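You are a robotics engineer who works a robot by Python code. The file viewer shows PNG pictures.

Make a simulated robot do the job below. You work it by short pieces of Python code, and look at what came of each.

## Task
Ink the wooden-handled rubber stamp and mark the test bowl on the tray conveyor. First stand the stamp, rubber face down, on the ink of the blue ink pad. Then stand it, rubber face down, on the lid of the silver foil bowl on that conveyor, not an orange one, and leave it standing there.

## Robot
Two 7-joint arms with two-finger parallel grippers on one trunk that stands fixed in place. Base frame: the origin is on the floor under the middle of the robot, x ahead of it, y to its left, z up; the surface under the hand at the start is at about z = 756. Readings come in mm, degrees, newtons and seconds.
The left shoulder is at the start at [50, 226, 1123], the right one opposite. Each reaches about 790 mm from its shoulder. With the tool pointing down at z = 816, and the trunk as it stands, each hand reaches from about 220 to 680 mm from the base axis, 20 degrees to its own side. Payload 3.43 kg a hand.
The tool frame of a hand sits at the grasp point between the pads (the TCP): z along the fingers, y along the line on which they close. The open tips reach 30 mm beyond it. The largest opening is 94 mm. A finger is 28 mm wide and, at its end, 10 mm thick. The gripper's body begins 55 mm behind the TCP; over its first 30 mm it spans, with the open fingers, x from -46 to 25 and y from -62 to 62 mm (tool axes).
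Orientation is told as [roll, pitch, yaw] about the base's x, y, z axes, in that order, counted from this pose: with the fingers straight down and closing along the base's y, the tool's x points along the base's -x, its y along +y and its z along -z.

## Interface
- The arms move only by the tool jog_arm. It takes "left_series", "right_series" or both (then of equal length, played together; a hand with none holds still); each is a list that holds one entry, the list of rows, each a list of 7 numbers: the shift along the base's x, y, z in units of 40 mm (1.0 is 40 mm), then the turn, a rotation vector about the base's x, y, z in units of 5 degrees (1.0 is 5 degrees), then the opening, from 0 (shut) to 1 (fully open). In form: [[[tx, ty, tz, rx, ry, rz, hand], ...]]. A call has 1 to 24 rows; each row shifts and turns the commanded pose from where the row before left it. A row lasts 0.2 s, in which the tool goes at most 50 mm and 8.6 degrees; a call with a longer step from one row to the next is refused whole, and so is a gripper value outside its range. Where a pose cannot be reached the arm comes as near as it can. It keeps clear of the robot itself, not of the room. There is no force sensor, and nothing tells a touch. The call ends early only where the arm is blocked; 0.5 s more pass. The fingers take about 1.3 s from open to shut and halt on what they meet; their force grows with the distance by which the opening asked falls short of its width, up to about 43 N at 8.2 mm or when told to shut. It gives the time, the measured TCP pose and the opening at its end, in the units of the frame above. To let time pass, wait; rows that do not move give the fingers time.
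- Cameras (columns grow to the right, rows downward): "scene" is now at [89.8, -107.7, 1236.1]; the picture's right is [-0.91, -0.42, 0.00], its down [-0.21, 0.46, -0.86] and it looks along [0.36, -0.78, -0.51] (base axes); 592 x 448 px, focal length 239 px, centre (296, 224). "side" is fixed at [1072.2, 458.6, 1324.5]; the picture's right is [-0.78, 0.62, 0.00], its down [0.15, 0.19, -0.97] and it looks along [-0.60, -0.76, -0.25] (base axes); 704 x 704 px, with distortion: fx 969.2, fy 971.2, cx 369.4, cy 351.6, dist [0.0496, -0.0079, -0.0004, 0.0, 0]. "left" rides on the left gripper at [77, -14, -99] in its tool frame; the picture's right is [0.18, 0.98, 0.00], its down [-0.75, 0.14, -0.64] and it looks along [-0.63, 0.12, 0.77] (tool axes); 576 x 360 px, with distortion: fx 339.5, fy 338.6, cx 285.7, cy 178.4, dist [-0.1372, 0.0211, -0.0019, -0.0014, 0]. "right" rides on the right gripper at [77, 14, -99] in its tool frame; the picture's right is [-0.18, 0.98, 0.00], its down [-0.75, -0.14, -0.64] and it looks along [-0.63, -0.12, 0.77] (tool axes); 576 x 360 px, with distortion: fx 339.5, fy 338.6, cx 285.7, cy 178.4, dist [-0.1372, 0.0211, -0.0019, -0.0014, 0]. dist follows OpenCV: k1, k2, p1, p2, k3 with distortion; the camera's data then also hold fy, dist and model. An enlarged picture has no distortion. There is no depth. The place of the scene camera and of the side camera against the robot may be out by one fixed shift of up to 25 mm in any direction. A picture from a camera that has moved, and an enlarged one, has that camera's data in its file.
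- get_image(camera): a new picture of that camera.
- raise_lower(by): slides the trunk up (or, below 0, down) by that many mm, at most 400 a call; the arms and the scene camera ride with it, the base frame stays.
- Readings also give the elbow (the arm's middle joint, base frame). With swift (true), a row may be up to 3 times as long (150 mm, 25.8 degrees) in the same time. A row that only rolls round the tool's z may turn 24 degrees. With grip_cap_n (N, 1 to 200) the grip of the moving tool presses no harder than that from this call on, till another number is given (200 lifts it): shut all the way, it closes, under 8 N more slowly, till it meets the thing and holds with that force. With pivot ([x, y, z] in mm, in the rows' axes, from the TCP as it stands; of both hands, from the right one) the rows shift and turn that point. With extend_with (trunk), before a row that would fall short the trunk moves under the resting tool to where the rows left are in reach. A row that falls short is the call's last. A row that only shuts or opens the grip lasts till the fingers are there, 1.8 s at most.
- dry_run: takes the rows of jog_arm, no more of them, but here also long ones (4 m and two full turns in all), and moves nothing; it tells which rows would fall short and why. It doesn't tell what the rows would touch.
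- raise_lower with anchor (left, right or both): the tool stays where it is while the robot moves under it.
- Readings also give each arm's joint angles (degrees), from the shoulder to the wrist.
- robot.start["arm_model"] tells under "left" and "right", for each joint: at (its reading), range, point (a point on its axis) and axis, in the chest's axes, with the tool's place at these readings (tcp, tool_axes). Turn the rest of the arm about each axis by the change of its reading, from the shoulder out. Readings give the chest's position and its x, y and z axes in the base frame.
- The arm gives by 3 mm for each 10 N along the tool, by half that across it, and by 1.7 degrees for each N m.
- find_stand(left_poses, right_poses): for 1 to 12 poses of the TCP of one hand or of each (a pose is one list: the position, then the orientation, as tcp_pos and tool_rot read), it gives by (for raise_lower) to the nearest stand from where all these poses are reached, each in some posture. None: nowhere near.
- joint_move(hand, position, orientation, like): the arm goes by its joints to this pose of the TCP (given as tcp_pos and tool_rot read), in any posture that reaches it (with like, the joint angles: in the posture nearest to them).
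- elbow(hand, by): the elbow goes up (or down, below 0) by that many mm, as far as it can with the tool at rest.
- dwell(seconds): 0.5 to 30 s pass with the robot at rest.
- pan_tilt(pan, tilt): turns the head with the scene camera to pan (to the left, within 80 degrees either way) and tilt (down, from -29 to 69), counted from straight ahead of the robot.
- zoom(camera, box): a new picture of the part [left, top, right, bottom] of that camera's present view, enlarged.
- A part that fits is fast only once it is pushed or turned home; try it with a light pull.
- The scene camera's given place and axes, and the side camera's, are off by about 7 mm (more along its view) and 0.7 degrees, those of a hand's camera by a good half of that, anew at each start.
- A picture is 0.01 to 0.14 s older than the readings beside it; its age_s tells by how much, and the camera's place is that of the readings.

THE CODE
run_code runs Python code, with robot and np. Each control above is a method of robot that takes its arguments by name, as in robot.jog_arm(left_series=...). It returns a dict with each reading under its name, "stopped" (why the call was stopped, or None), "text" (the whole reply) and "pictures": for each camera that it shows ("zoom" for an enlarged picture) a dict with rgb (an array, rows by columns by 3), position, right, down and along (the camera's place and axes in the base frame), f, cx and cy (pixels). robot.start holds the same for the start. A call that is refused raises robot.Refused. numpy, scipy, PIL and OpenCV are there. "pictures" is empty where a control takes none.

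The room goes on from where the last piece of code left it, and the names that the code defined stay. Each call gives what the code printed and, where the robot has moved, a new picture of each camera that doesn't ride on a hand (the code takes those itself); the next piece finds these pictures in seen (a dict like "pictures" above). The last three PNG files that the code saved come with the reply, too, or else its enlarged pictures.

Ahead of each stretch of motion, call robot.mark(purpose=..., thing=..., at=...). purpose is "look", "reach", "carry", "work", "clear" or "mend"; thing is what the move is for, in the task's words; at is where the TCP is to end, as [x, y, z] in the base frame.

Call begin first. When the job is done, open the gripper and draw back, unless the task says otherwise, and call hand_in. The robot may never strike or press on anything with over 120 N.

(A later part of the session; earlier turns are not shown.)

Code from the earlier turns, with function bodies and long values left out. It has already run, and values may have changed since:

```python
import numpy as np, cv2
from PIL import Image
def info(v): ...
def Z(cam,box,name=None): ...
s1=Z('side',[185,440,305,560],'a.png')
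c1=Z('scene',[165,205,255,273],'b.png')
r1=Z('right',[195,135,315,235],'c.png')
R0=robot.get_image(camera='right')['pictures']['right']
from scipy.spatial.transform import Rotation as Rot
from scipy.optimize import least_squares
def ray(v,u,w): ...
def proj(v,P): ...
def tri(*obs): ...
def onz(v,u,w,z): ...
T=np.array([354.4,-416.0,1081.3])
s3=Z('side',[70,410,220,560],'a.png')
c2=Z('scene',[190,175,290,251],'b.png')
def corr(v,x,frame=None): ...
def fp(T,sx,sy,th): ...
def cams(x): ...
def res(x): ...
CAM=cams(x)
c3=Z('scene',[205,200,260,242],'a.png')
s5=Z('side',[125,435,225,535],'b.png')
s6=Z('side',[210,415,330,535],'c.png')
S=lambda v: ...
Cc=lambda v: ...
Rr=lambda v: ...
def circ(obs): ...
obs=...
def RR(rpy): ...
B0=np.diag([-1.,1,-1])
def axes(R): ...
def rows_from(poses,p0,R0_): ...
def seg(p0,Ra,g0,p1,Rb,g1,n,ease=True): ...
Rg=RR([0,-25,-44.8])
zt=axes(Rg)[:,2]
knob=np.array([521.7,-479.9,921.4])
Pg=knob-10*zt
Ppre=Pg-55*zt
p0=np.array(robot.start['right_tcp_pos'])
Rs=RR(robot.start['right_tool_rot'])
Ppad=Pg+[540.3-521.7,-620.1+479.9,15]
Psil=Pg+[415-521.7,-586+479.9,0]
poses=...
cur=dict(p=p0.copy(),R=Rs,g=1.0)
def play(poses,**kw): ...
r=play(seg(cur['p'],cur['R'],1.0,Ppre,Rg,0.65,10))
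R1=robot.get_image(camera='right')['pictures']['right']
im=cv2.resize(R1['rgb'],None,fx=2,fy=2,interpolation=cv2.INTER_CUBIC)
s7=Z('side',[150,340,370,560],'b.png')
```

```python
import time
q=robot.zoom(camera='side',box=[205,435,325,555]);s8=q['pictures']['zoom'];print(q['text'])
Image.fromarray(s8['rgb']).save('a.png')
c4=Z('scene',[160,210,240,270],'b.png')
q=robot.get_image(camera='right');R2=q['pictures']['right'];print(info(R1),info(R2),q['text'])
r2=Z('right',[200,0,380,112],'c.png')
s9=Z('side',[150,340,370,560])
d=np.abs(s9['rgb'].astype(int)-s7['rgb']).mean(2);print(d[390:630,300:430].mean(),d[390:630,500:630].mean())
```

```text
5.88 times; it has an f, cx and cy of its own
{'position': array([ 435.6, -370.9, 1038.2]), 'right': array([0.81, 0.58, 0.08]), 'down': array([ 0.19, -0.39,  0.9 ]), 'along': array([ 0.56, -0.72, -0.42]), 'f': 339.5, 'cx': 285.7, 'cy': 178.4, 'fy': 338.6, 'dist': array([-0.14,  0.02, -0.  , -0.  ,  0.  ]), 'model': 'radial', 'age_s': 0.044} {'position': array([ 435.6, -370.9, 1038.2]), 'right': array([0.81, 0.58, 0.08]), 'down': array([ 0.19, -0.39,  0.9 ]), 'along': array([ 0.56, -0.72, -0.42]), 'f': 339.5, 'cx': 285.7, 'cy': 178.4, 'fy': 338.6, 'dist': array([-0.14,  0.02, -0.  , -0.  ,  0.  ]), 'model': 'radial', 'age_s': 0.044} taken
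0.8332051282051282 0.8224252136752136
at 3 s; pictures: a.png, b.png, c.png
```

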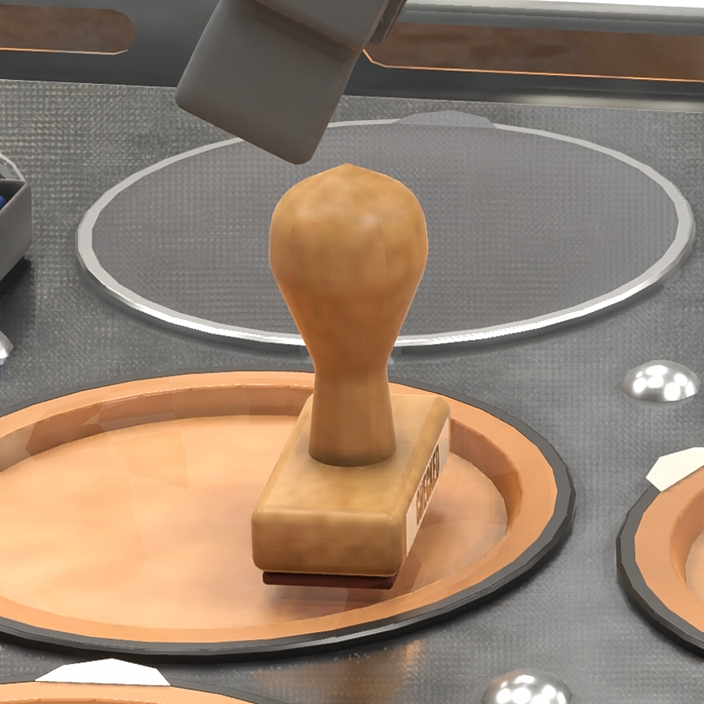

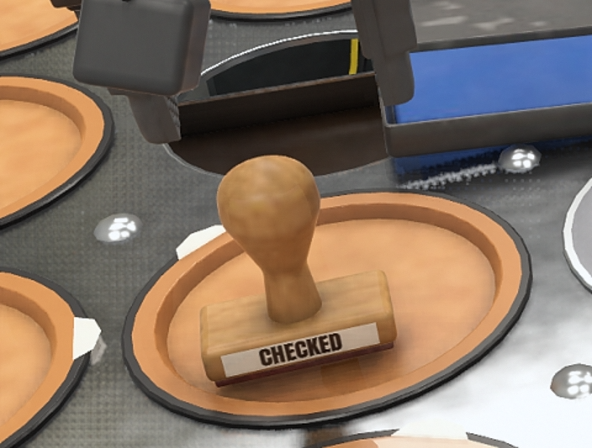

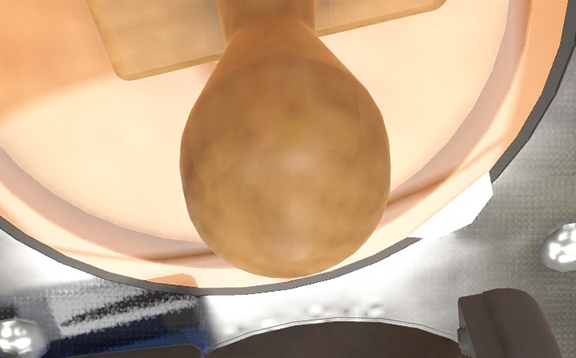

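```python
# hand camera correction in the tool frame (at the start the tool was at R=I)
def Hc(v,rot):
    R=RR(rot);c=CAM['right']
    return corr(v,np.r_[R.apply(c[:3]),R.apply(c[3:])])
rot1=r['right_tool_rot'];T1=np.array(r['right_tcp_pos'])
print('knob',tri((S(s8),348.5,243),(Cc(c4),269,202)),tri((S(s8),348.5,243),(Cc(c4),269,202),(Hc(r2,rot1),285,172)))
a=tri((S(s8),406,516),(Cc(c4),220,356));b=tri((S(s8),448,416),(Cc(c4),376,322));print(a,b,np.degrees(np.arctan2(*(a[0]-b[0])[[1,0]])))
print('rubber',tri((S(s8),393,588),(Cc(c4),219,388)),onz(S(s8),264,584,861),onz(S(s8),393,588,861),onz(Cc(c4),393,349,861))
print('block back corners',onz(Hc(r2,rot1),125,79,877),onz(Hc(r2,rot1),446,5,877))
A=axes(RR(rot1))
for sx in(-1,1): print(proj(S(s8),T1+A@[14*sx,30.5+10,30]),proj(Cc(c4),T1+A@[14*sx,30.5,30]),proj(Cc(c4),T1+A@[14*sx,-30.5,30]))
for P in [[557.4,-553.3,881.9],[482.5,-629.4,874.8],[628.04,-479.26,858.78],[520.37,-584.18,859.09]]: print(proj(Hc(R1,rot1),P)*2)
```

```text
knob (array([ 508.7, -452.4,  921.4]), [0.0, 0.0]) (array([ 509.2, -452.1,  921.7]), [0.4, 0.7, 0.9])
(array([ 514.8, -423.9,  875.1]), [0.4, 0.4]) (array([ 481.1, -460.3,  875. ]), [0.3, 0.3]) 47.205737140534076
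rubber (array([ 518.5, -423.1,  861. ]), [0.2, 0.2]) [ 537.54 -439.86  861.  ] [ 518.57 -422.89  861.  ] [ 480.39 -464.5   861.  ]
block back corners [ 500.9  -482.59  877.  ] [ 540.88 -439.92  877.  ]
[[155.52 116.82]] [[174.43  74.42]] [[368.48  43.78]]
[[286.75 181.29]] [[180.91 143.48]] [[379.49 109.93]]
[[514.58 242.49]]
[[269.62 272.36]]
[[765.81 150.8 ]]
[[396.04 210.2 ]]
at 3 s; pictures: none, as the robot has not moved
```

```python
cur['p']=np.array([503.3,-459.4,982.0])
knob=np.array([509.0,-452.3,921.5])
Rg=RR([0,-25,-42.7]);zt=axes(Rg)[:,2]
Pg=knob-10*zt
def bez(pts,Ra,Rb,g0,g1,n):
    from scipy.special import comb
    pts=np.array(pts,float);m=len(pts)-1;out=[];rv=(Rb*Ra.inv()).as_rotvec()
    for i in range(1,n+1):
        s=(1-np.cos(np.pi*i/n))/2
        p=sum(comb(m,k)*s**k*(1-s)**(m-k)*pts[k] for k in range(m+1))
        out.append((p,Rot.from_rotvec(rv*s)*Ra,g0+(g1-g0)*s))
    return out
robot.mark(purpose='reach',thing='rubber stamp',at=[float(a) for a in Pg])
r=play(bez([cur['p'],Pg+[0,0,30],Pg],cur['R'],Rg,.65,.65,5))
R3=robot.get_image(camera='right')['pictures']['right']
def tcp_from_cam(v):
    M0=np.stack([R0['right'],R0['down'],R0['along']],1);M=np.stack([v['right'],v['down'],v['along']],1)
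    R=Rot.from_matrix(M@M0.T)
    return v['position']-R.apply(R0['position']-T),R.as_euler('xyz',degrees=True)
print(tcp_from_cam(R1),tcp_from_cam(R3))
Image.fromarray(cv2.resize(R3['rgb'],None,fx=2,fy=2,interpolation=cv2.INTER_CUBIC)).save('a.png')
s10=Z('side',[205,425,325,545],'b.png')
c5=Z('scene',[150,190,250,265],'c.png')
```

```text
{'stopped': None, 't': 4.2, 'right_tcp_pos': [505.2, -449.9, 928.4], 'right_tool_rot': [-0.2, -25.2, -42.5], 'right_gripper_width': 61.1, 'right_joint angles': [-44.0, 129.5, 17.1, 95.5, -90.9, 48.4, -101.0], 'chest position': [0.7, -0.2, 1122.2]} cmd [ 505.89 -449.43  930.56] [ -0.  -25.  -42.7]
(array([ 503.62, -459.54,  982.24]), array([  0.04, -25.23, -44.76])) (array([ 504.53, -449.45,  929.5 ]), array([ -0.04, -25.15, -42.69]))
at 4 s; pictures: scene, side, a.png, b.png, c.png
```

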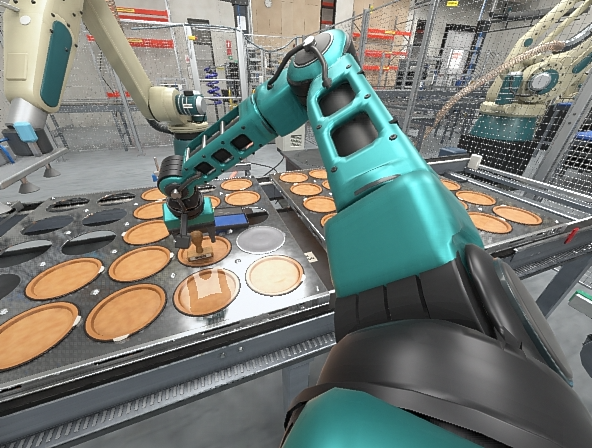

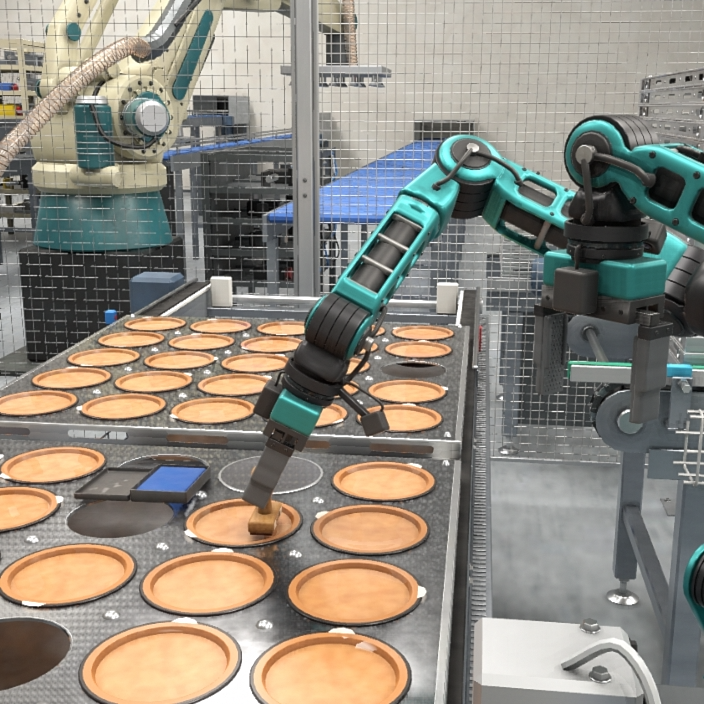

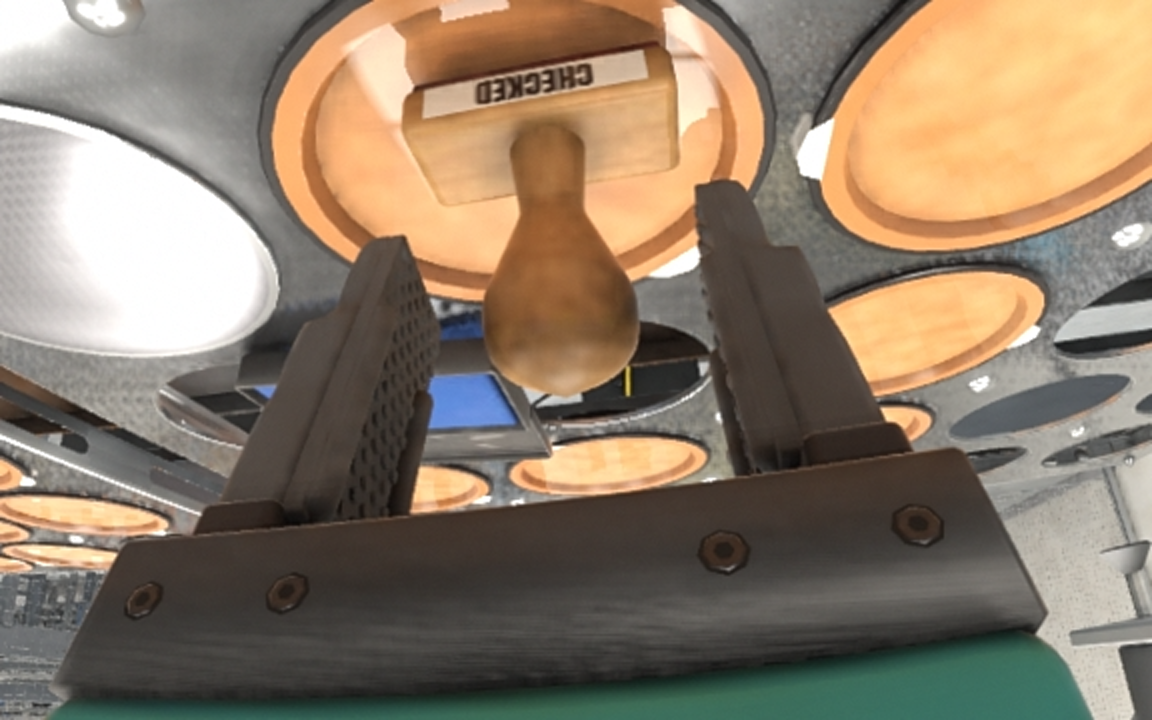

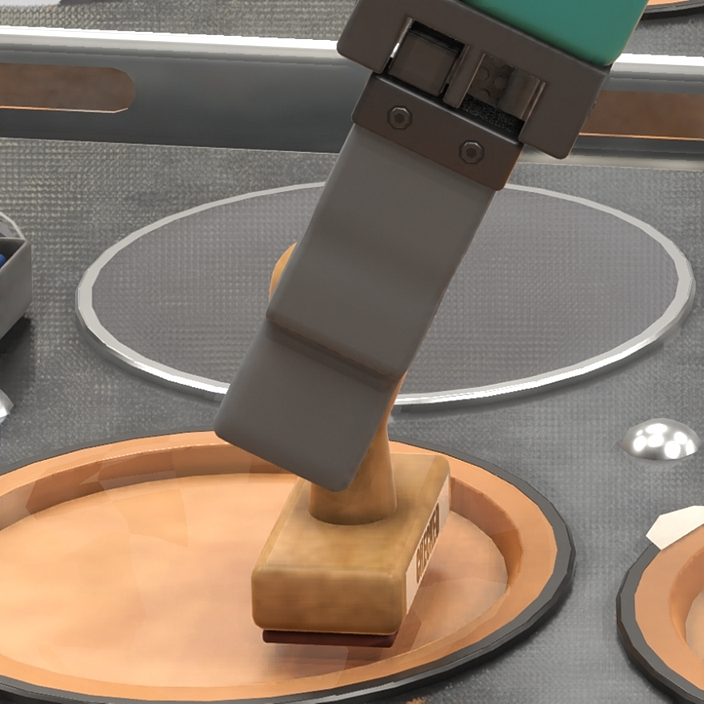

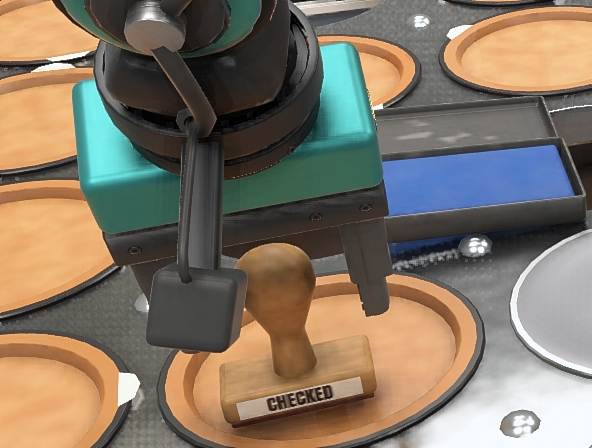

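```python
r=play([(cur['p'],cur['R'],0.0)],grip_cap_n=22)
R4=robot.get_image(camera='right')['pictures']['right']
print(tcp_from_cam(R4))
Image.fromarray(cv2.resize(R4['rgb'],None,fx=2,fy=2,interpolation=cv2.INTER_CUBIC)).save('a.png')
s11=Z('side',[205,425,325,545],'b.png')
```

```text
{'stopped': None, 't': 6.1, 'right_tcp_pos': [505.1, -450.0, 928.4], 'right_tool_rot': [-0.1, -25.2, -42.5], 'right_gripper_width': 30.1, 'right_joint angles': [-44.0, 129.4, 17.1, 95.6, -90.9, 48.4, -101.1], 'chest position': [0.7, -0.2, 1122.2]} cmd [ 505.89 -449.43  930.56] [ -0.  -25.  -42.7]
(array([ 504.51, -449.59,  929.5 ]), array([ -0.03, -25.15, -42.65]))
at 6 s; pictures: scene, side, a.png, b.png
```

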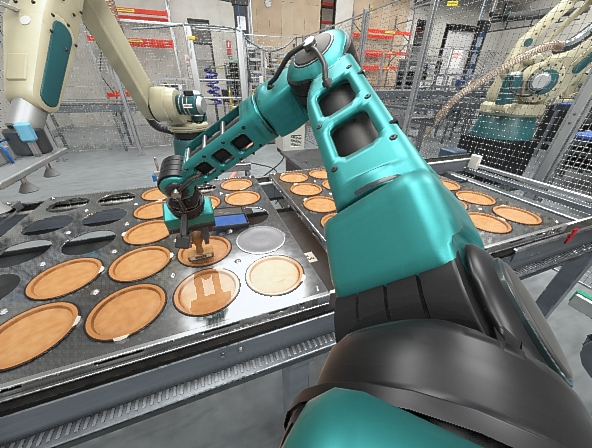

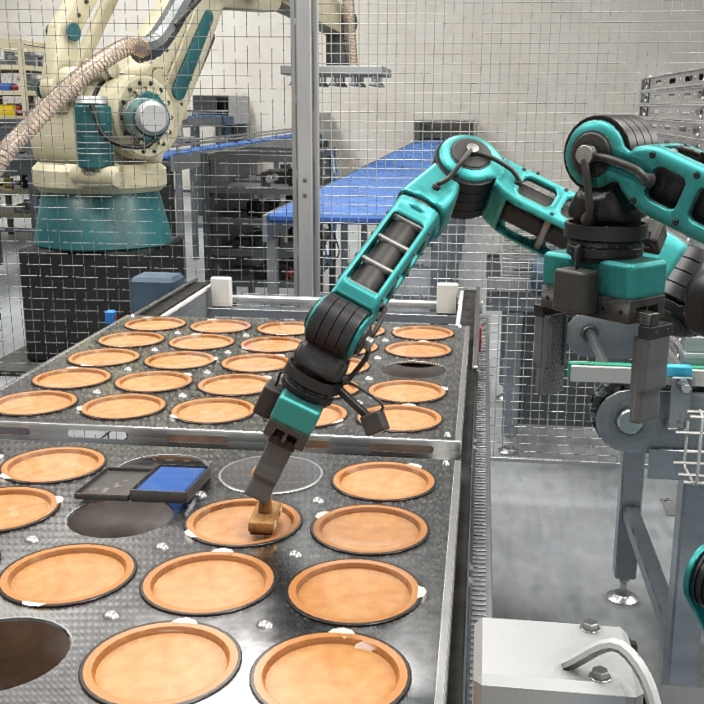

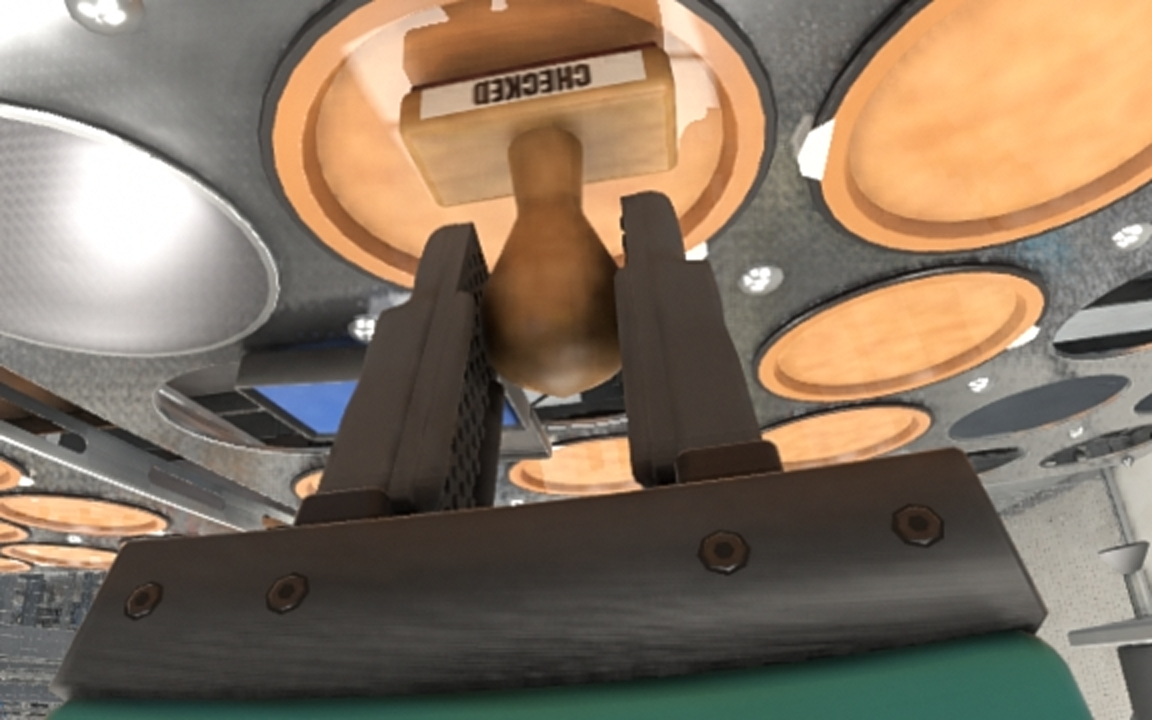

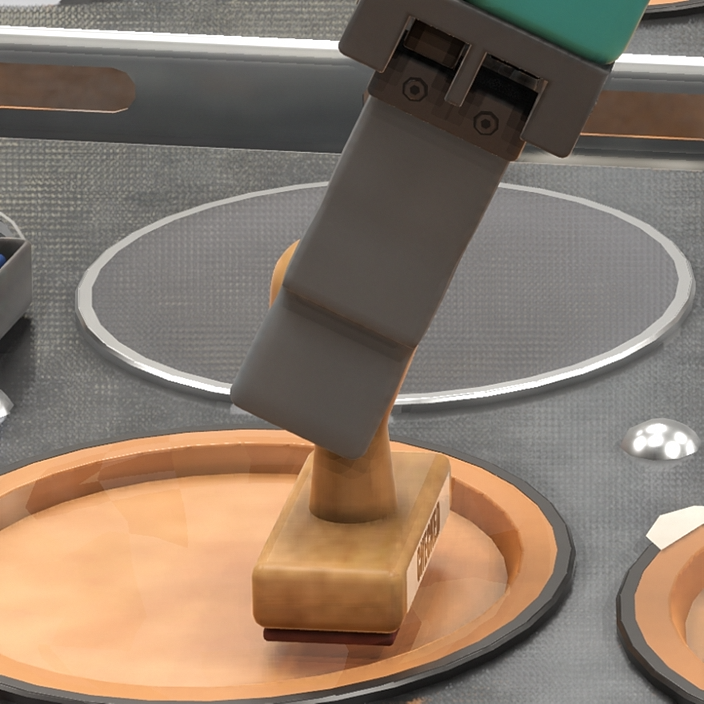

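```python
bot=np.array([508.7,-452.6,861.0]);off=cur['p']-bot
dR=Rot.from_rotvec(np.radians(3.8)*np.array([.713,-.701,0]))*Rot.from_euler('z',-1.8,degrees=True)
Rp=dR*Rg;ink=np.array([540.5,-619.9,876.2])
Ppad=ink+dR.apply(off);print(Ppad,Rp.as_euler('xyz',degrees=True))
H=Ppad+[0,0,12]
poses=bez([cur['p'],cur['p']+[0,0,75],H+[0,0,50],H],cur['R'],Rp,0,0,12)
for p,R,g in poses: print((p-off).round(0),end=' ')
print(robot.dry_run(right_series=[rows_from(poses,cur['p'],cur['R'])])['text'])
robot.mark(purpose='carry',thing='rubber stamp to the blue ink pad',at=[float(a) for a in Ppad])
r=play(poses)
R5=robot.get_image(camera='right')['pictures']['right']
print(tcp_from_cam(R5))
Image.fromarray(cv2.resize(R5['rgb'],None,fx=2,fy=2,interpolation=cv2.INTER_CUBIC)).save('a.png')
s12=Z('side',[115,400,235,520],'b.png')
c6=Z('scene',[195,180,275,240],'c.png')
```

```text
[ 534.56 -619.94  945.64] [  4.19 -24.94 -46.27]
[ 509. -453.  865.] [ 509. -455.  875.] [ 510. -462.  889.] [ 513. -479.  904.] [ 518. -505.  915.] [ 523. -538.  921.] [ 528. -570.  921.] [ 533. -596.  915.] [ 536. -613.  907.] [ 537. -621.  897.] [ 537. -623.  891.] [ 537. -623.  888.] every row is in reach
{'stopped': None, 't': 8.8, 'right_tcp_pos': [534.4, -622.6, 955.6], 'right_tool_rot': [3.8, -25.0, -46.3], 'right_gripper_width': 30.1, 'right_joint angles': [-56.7, 122.3, 26.3, 56.8, -67.2, 49.8, -144.8], 'chest position': [0.8, -0.3, 1122.2]} cmd [ 534.56 -619.94  957.64] [  4.19 -24.94 -46.27]
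(array([ 534.  , -621.3 ,  954.19]), array([  3.79, -24.94, -46.37]))
at 9 s; pictures: scene, side, a.png, b.png, c.png
```

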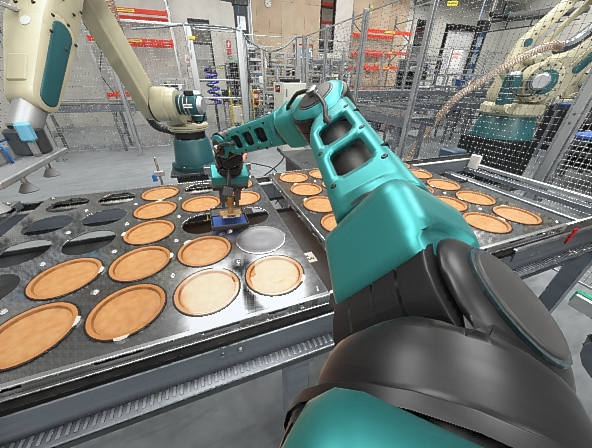

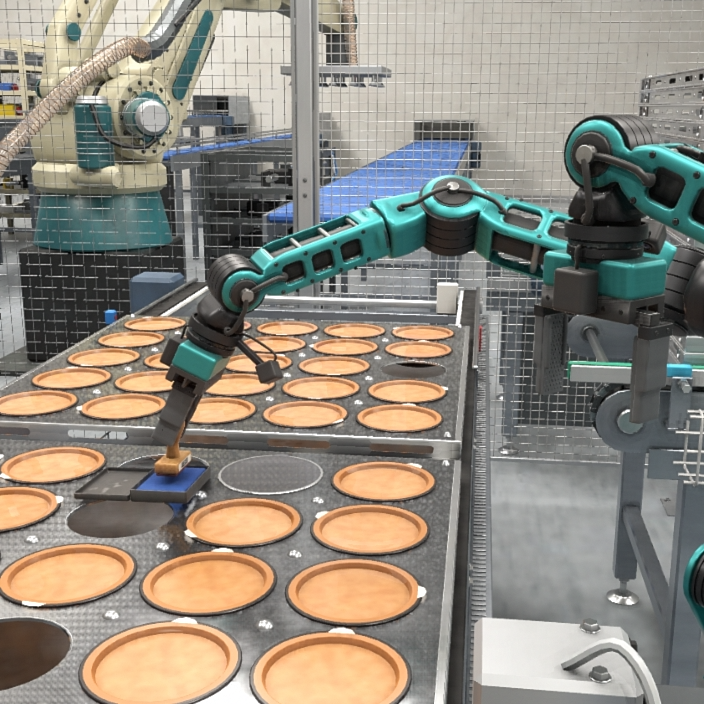

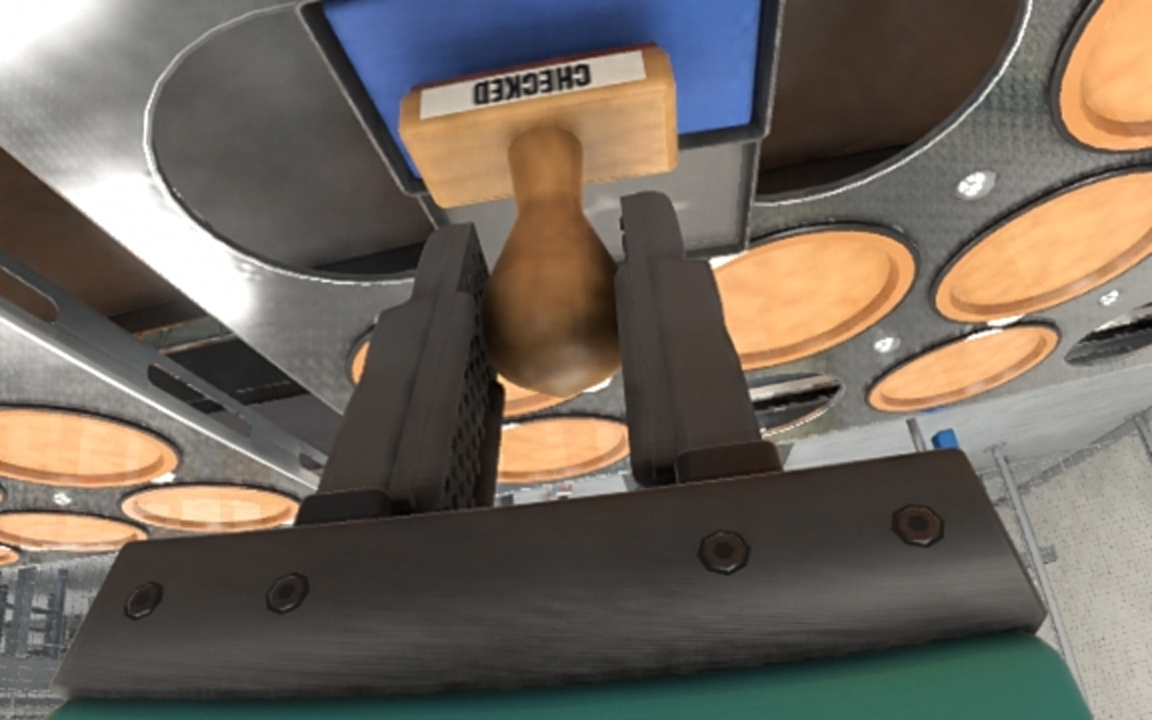

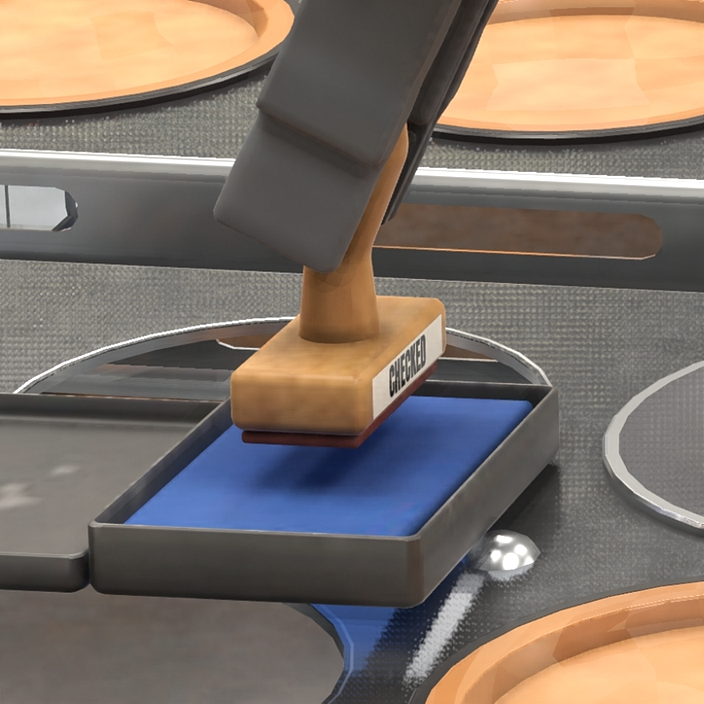

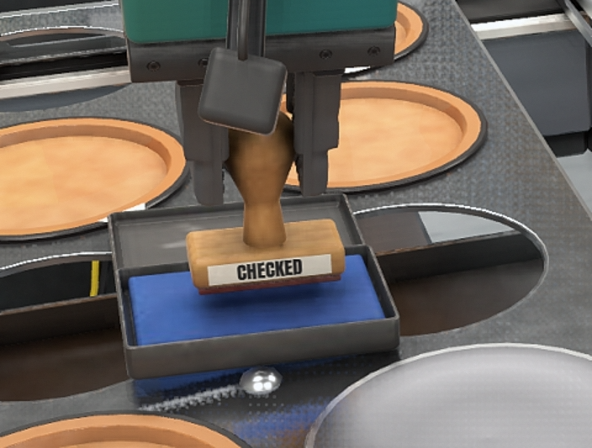

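```python
a=tri((S(s12),358,447),(Cc(c6),200,295));b=tri((S(s12),436,373),(Cc(c6),340,280));print(a,b)
print('label',tri((S(s12),373,380),(Cc(c6),207,267)),tri((S(s12),441,316),(Cc(c6),330,254)))
print('NR',tri((S(s12),416,539),(Cc(c6),127,348)),'NL',tri((S(s12),92,524),(Cc(c6),117,270)),'FR',tri((S(s12),556,387),(Cc(c6),398,319)))
print('ink NL',tri((S(s12),116,532),(Cc(c6),129,277)),'iFR',tri((S(s12),532,402),(Cc(c6),384,317)))
print(onz(S(s12),243,442,a[0][2]))
```

```text
(array([ 551.4, -591. ,  888.7]), [0.1, 0.1]) (array([ 511.7, -631.1,  884.7]), [0.3, 0.3])
label (array([ 546.5, -592.5,  902.3]), [0.1, 0.1]) (array([ 511.9, -627.2,  899.1]), [0.1, 0.1])
NR (array([ 557.9, -553.7,  881.9]), [0.2, 0.2]) NL (array([ 607.1, -602.8,  881.3]), [0.0, 0.0]) FR (array([ 482.6, -629.4,  874.6]), [0.3, 0.3])
ink NL (array([ 601.7, -603.4,  878.4]), [0.4, 0.4]) iFR (array([ 489.4, -628.9,  873.4]), [0.3, 0.3])
[ 569.29 -608.85  888.7 ]
at 9 s; pictures: none, as the robot has not moved
```

```python
P=cur['p']+[0,0,-11.5]
robot.mark(purpose='carry',thing='rubber stamp onto the ink of the blue ink pad',at=[float(a) for a in P])
r=play(seg(cur['p'],cur['R'],0,P,cur['R'],0,4))
R6=robot.get_image(camera='right')['pictures']['right']
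print(tcp_from_cam(R6))
Image.fromarray(cv2.resize(R6['rgb'],None,fx=2,fy=2,interpolation=cv2.INTER_CUBIC)).save('a.png')
s13=Z('side',[115,400,235,520],'b.png')
c7=Z('scene',[195,180,275,240],'c.png')
```

```text
{'stopped': None, 't': 10.0, 'right_tcp_pos': [533.4, -621.3, 943.2], 'right_tool_rot': [4.3, -25.2, -46.5], 'right_gripper_width': 30.1, 'right_joint angles': [-57.6, 121.8, 26.2, 57.6, -67.3, 48.0, -144.3], 'chest position': [0.6, -0.1, 1122.3]} cmd [ 534.56 -619.94  946.14] [  4.19 -24.94 -46.27]
(array([ 532.86, -619.28,  944.73]), array([  4.31, -25.1 , -46.57]))
at 10 s; pictures: scene, side, a.png, b.png, c.png
```

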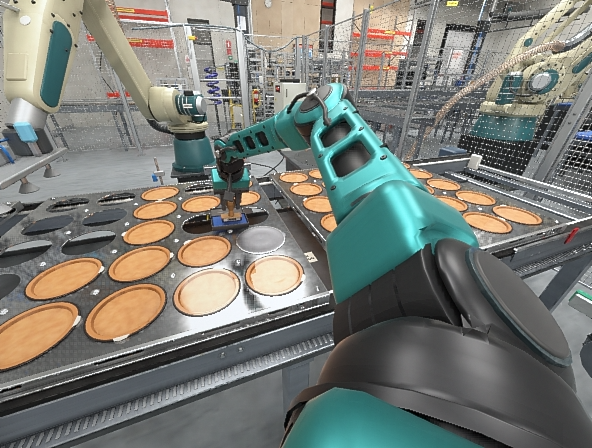

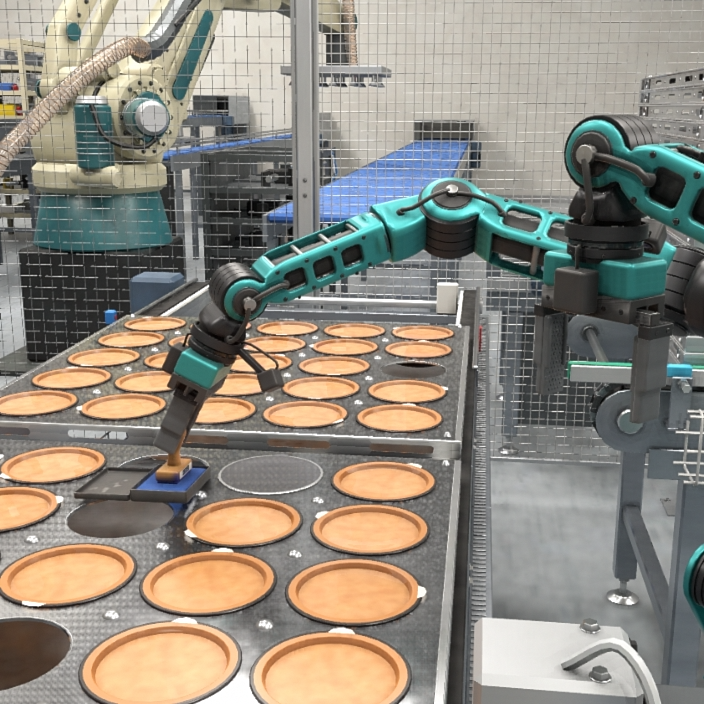

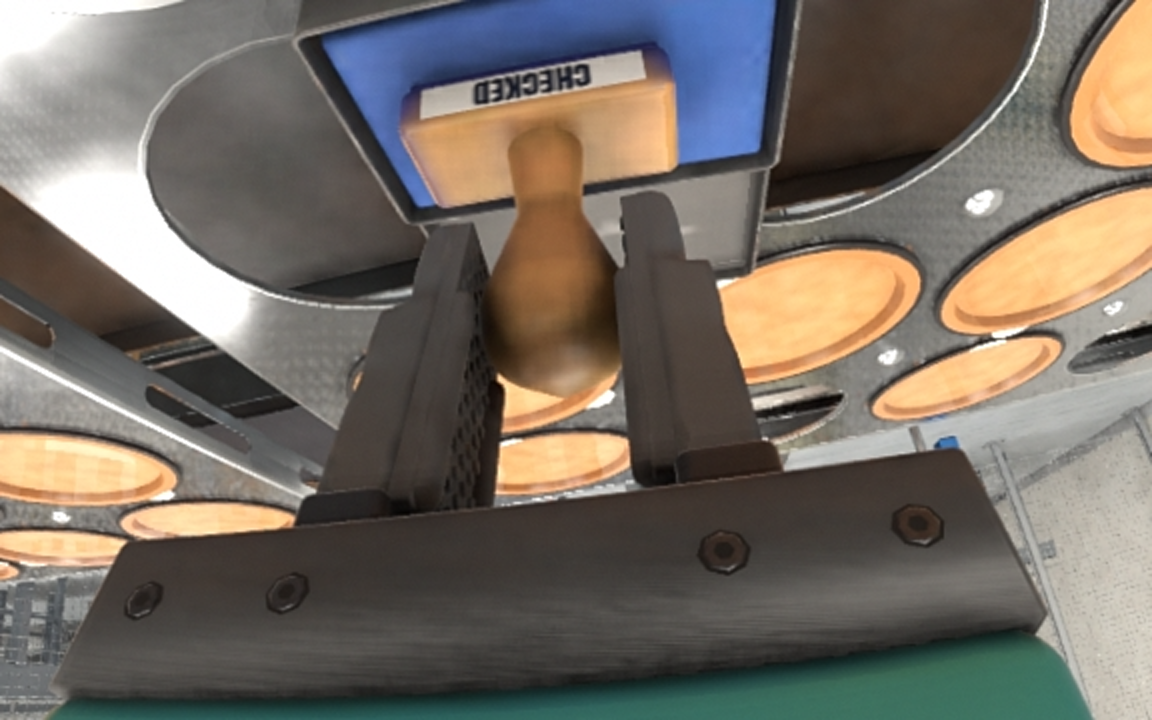

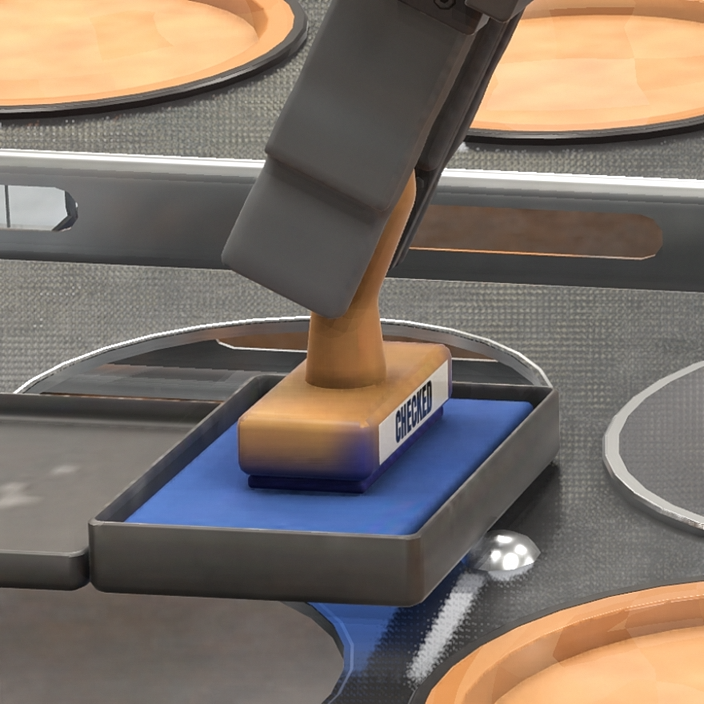

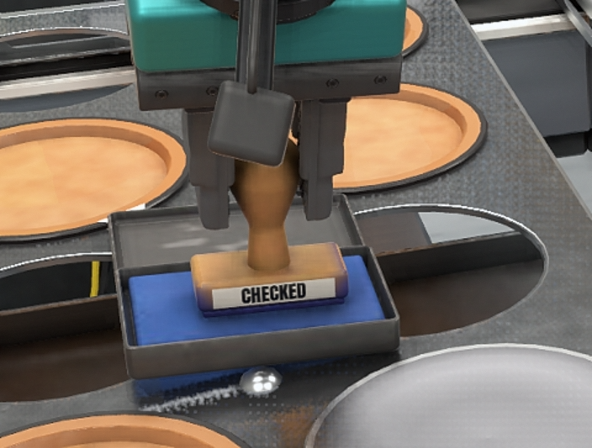

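```python
robot.mark(purpose='work',thing='stand the rubber stamp on the ink',at=[float(a) for a in cur['p']])
r=play([(cur['p'],cur['R'],0.5)]*4)
R7=robot.get_image(camera='right')['pictures']['right']
print(tcp_from_cam(R7))
Image.fromarray(cv2.resize(R7['rgb'],None,fx=2,fy=2,interpolation=cv2.INTER_CUBIC)).save('a.png')
s14=Z('side',[115,400,235,520],'b.png')
c8=Z('scene',[195,180,275,240],'c.png')
```

```text
{'stopped': None, 't': 11.4, 'right_tcp_pos': [533.8, -621.2, 941.6], 'right_tool_rot': [4.2, -25.2, -46.5], 'right_gripper_width': 46.9, 'right_joint angles': [-57.7, 121.8, 26.1, 57.6, -67.3, 47.9, -144.2], 'chest position': [0.7, -0.2, 1122.2]} cmd [ 534.56 -619.94  946.14] [  4.19 -24.94 -46.27]
(array([ 532.17, -620.14,  944.11]), array([  4.14, -25.13, -46.37]))
at 11 s; pictures: scene, side, a.png, b.png, c.png
```

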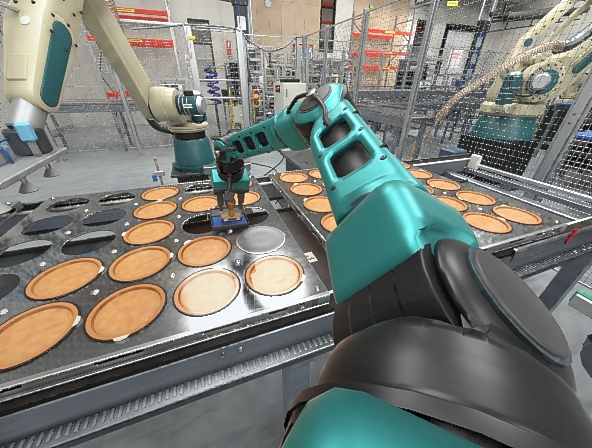

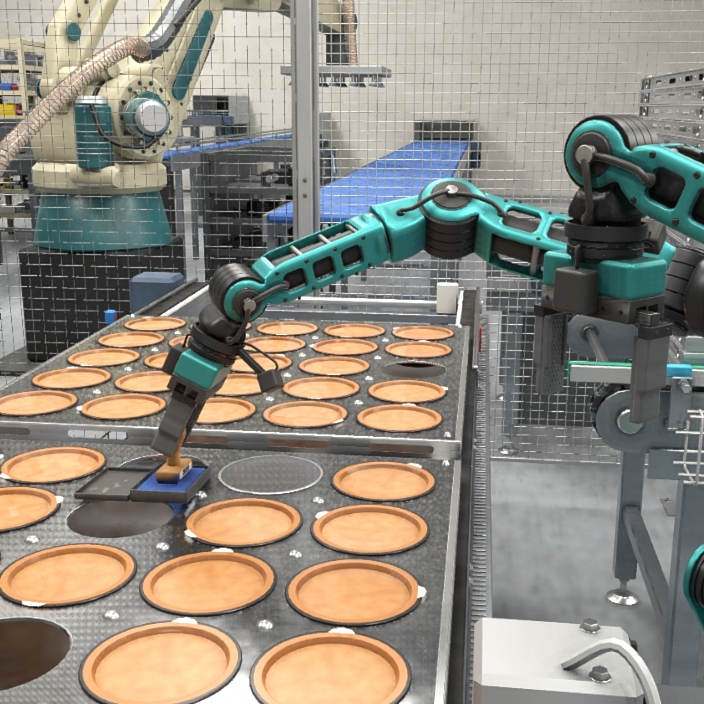

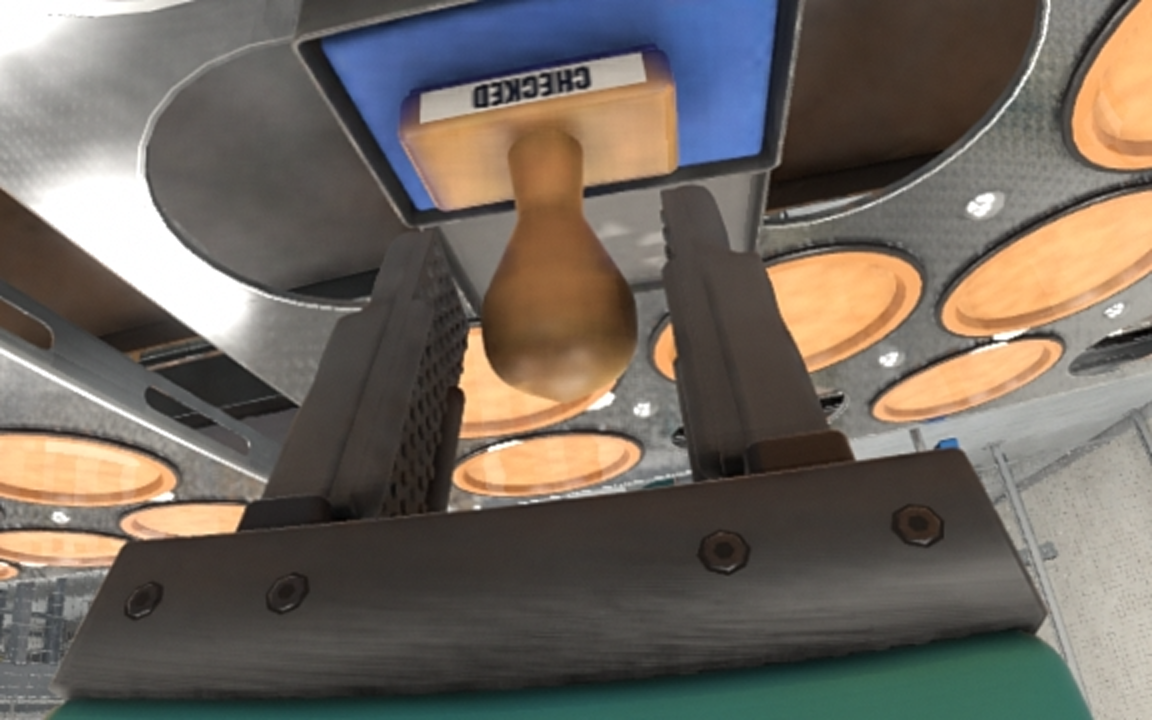

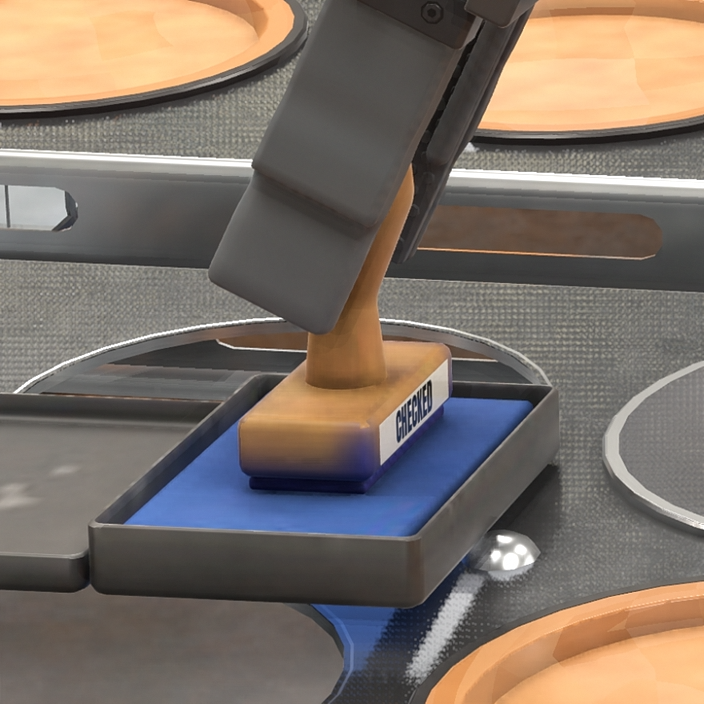

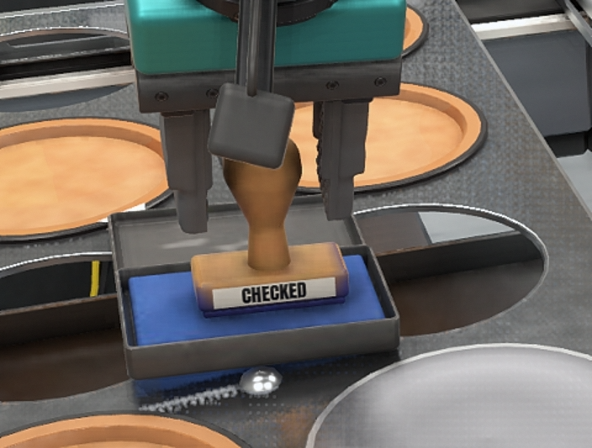

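```python
robot.dwell(seconds=1.0)
robot.mark(purpose='reach',thing='rubber stamp',at=[float(a) for a in cur['p']])
r=play([(cur['p'],cur['R'],0.0)],grip_cap_n=22)
assert 27<r['right_gripper_width']<33
sil=np.array([414.7,-585.8,861.0])
Rq=RR([0,-25,-44.5])
Psil=sil+Rot.from_euler('z',-1.8,degrees=True).apply(off)
H=Psil+[0,0,12]
poses=bez([cur['p'],cur['p']+[0,0,55],H+[0,0,70],H],cur['R'],Rq,0,0,11)
for p,R,g in poses: print((p-off).round(0),end=' ')
d=robot.dry_run(right_series=[rows_from(poses,cur['p'],cur['R'])])['text'];print(d)
assert 'every row' in d
robot.mark(purpose='carry',thing='rubber stamp to the lid of the silver foil bowl',at=[float(a) for a in Psil])
r=play(poses)
R8=robot.get_image(camera='right')['pictures']['right']
print(tcp_from_cam(R8))
Image.fromarray(cv2.resize(R8['rgb'],None,fx=2,fy=2,interpolation=cv2.INTER_CUBIC)).save('a.png')
s15=Z('side',[210,395,330,515],'b.png')
c9=Z('scene',[222,200,302,260],'c.png')
```

```text
{'stopped': None, 't': 13.9, 'right_tcp_pos': [533.8, -621.2, 941.7], 'right_tool_rot': [4.2, -25.2, -46.5], 'right_gripper_width': 29.9, 'right_joint angles': [-57.7, 121.8, 26.1, 57.6, -67.3, 47.9, -144.2], 'chest position': [0.7, -0.2, 1122.2]} cmd [ 534.56 -619.94  946.14] [  4.19 -24.94 -46.27]
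[ 537. -623.  880.] [ 535. -622.  889.] [ 528. -620.  901.] [ 512. -615.  913.] [ 489. -608.  920.] [ 463. -600.  921.] [ 440. -593.  914.] [ 424. -589.  902.] [ 417. -586.  888.] [ 415. -586.  877.] [ 415. -586.  873.] every row is in reach
{'stopped': None, 't': 16.6, 'right_tcp_pos': [408.3, -582.1, 938.7], 'right_tool_rot': [-0.1, -25.0, -44.3], 'right_gripper_width': 29.9, 'right_joint angles': [7.4, 100.1, -19.1, 97.2, -102.3, 61.9, -124.3], 'chest position': [0.0, -1.3, 1122.0]} cmd [ 411.99 -582.55  942.56] [ -0.  -25.  -44.5]
(array([ 408.17, -581.13,  941.48]), array([ -0.13, -25.08, -44.27]))
at 17 s; pictures: scene, side, a.png, b.png, c.png
```

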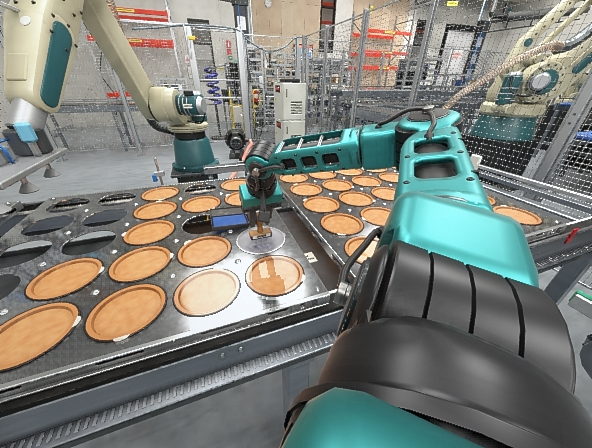

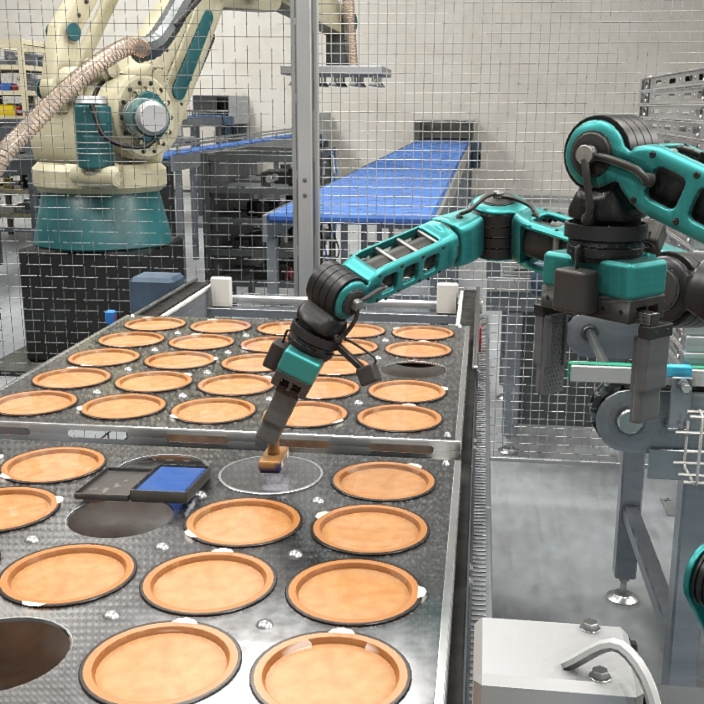

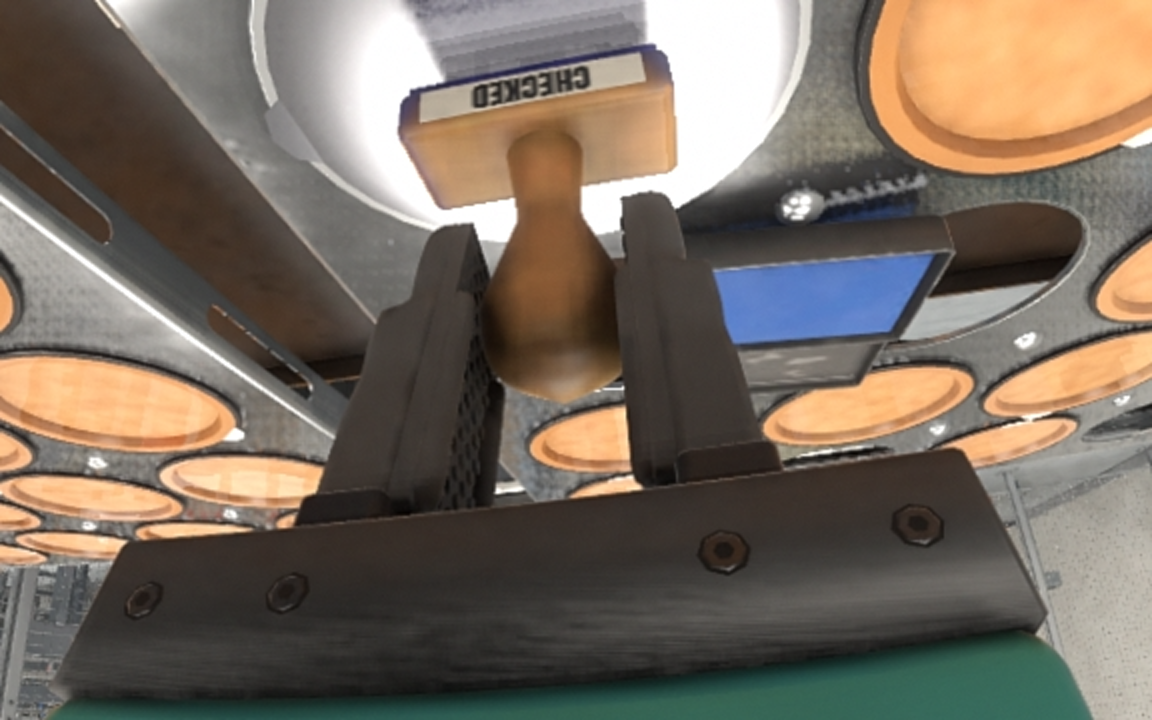

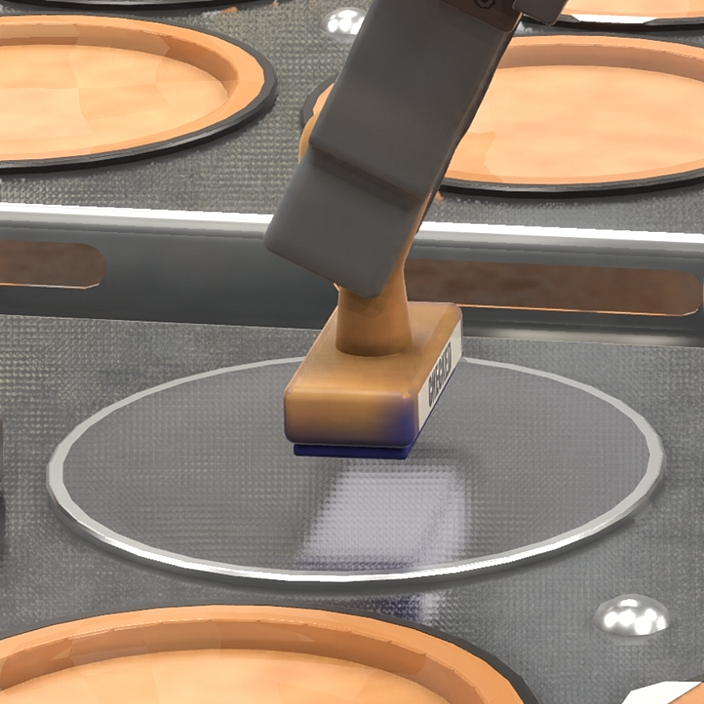

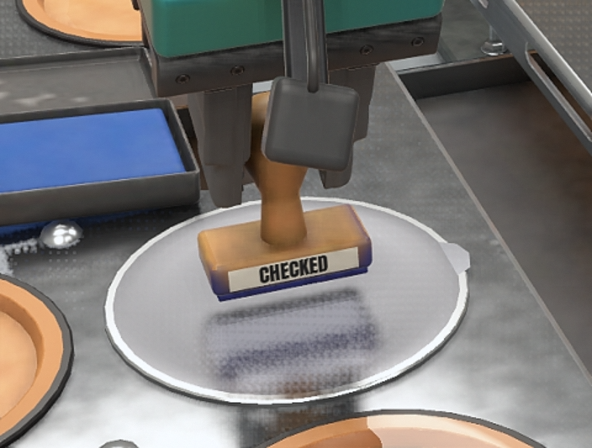

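```python
a=tri((S(s15),406,459),(Cc(c9),219,302));print(a,onz(S(s15),295,455,a[0][2]),onz(Cc(c9),368,272,a[0][2]))
print('label',tri((S(s15),419,394),(Cc(c9),228,272)),tri((S(s15),460,320),(Cc(c9),357,247)))
obs=[(S(s15),*uv) for uv in [(49,472),(663,455),(340,581),(200,375),(560,379),(150,552),(560,539)]]+[(Cc(c9),*uv) for uv in [(106,305),(467,288),(270,402),(240,201),(400,213),(400,372),(150,374)]]+[(Hc(R8,r['right_tool_rot']),u/2,w/2) for u,w in [(250,20),(812,15),(740,170),(360,210)]]
print(circ(obs))
# tab of the lid
print('tab',tri((S(s6),466,241),(Cc(c9),458,275)))
```

```text
(array([ 422.4, -554.6,  873.3]), [0.1, 0.1]) [ 440.74 -571.5   873.3 ] [ 382.51 -595.97  873.3 ]
label (array([ 417.8, -555.9,  887.2]), [0.1, 0.1]) (array([ 383.6, -590.8,  887.2]), [0.1, 0.1])
(array([ 414.55, -588.86,  860.55,   69.98]), np.float64(3.3789553504246754))
tab (array([ 359.1, -625. ,  861.8]), [0.5, 0.5])
at 17 s; pictures: none, as the robot has not moved
```

```python
P=cur['p']+[2.5,-3,-13.2]
robot.mark(purpose='carry',thing='rubber stamp onto the lid of the silver foil bowl',at=[float(a) for a in P])
r=play(bez([cur['p'],P+[0,0,8],P],cur['R'],cur['R'],0,0,4))
R9=robot.get_image(camera='right')['pictures']['right']
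print(tcp_from_cam(R9))
Image.fromarray(cv2.resize(R9['rgb'],None,fx=2,fy=2,interpolation=cv2.INTER_CUBIC)).save('a.png')
s16=Z('side',[210,395,330,515],'b.png')
c10=Z('scene',[222,200,302,260],'c.png')
```

```text
{'stopped': None, 't': 17.6, 'right_tcp_pos': [413.6, -585.7, 927.0], 'right_tool_rot': [0.0, -25.3, -44.3], 'right_gripper_width': 29.9, 'right_joint angles': [5.4, 96.6, -16.1, 95.4, -105.1, 62.9, -125.1], 'chest position': [-0.2, -1.1, 1122.0]} cmd [ 414.49 -585.55  929.36] [ -0.  -25.  -44.5]
(array([ 412.72, -585.26,  929.31]), array([  0.07, -25.16, -44.43]))
at 18 s; pictures: scene, side, a.png, b.png, c.png
```

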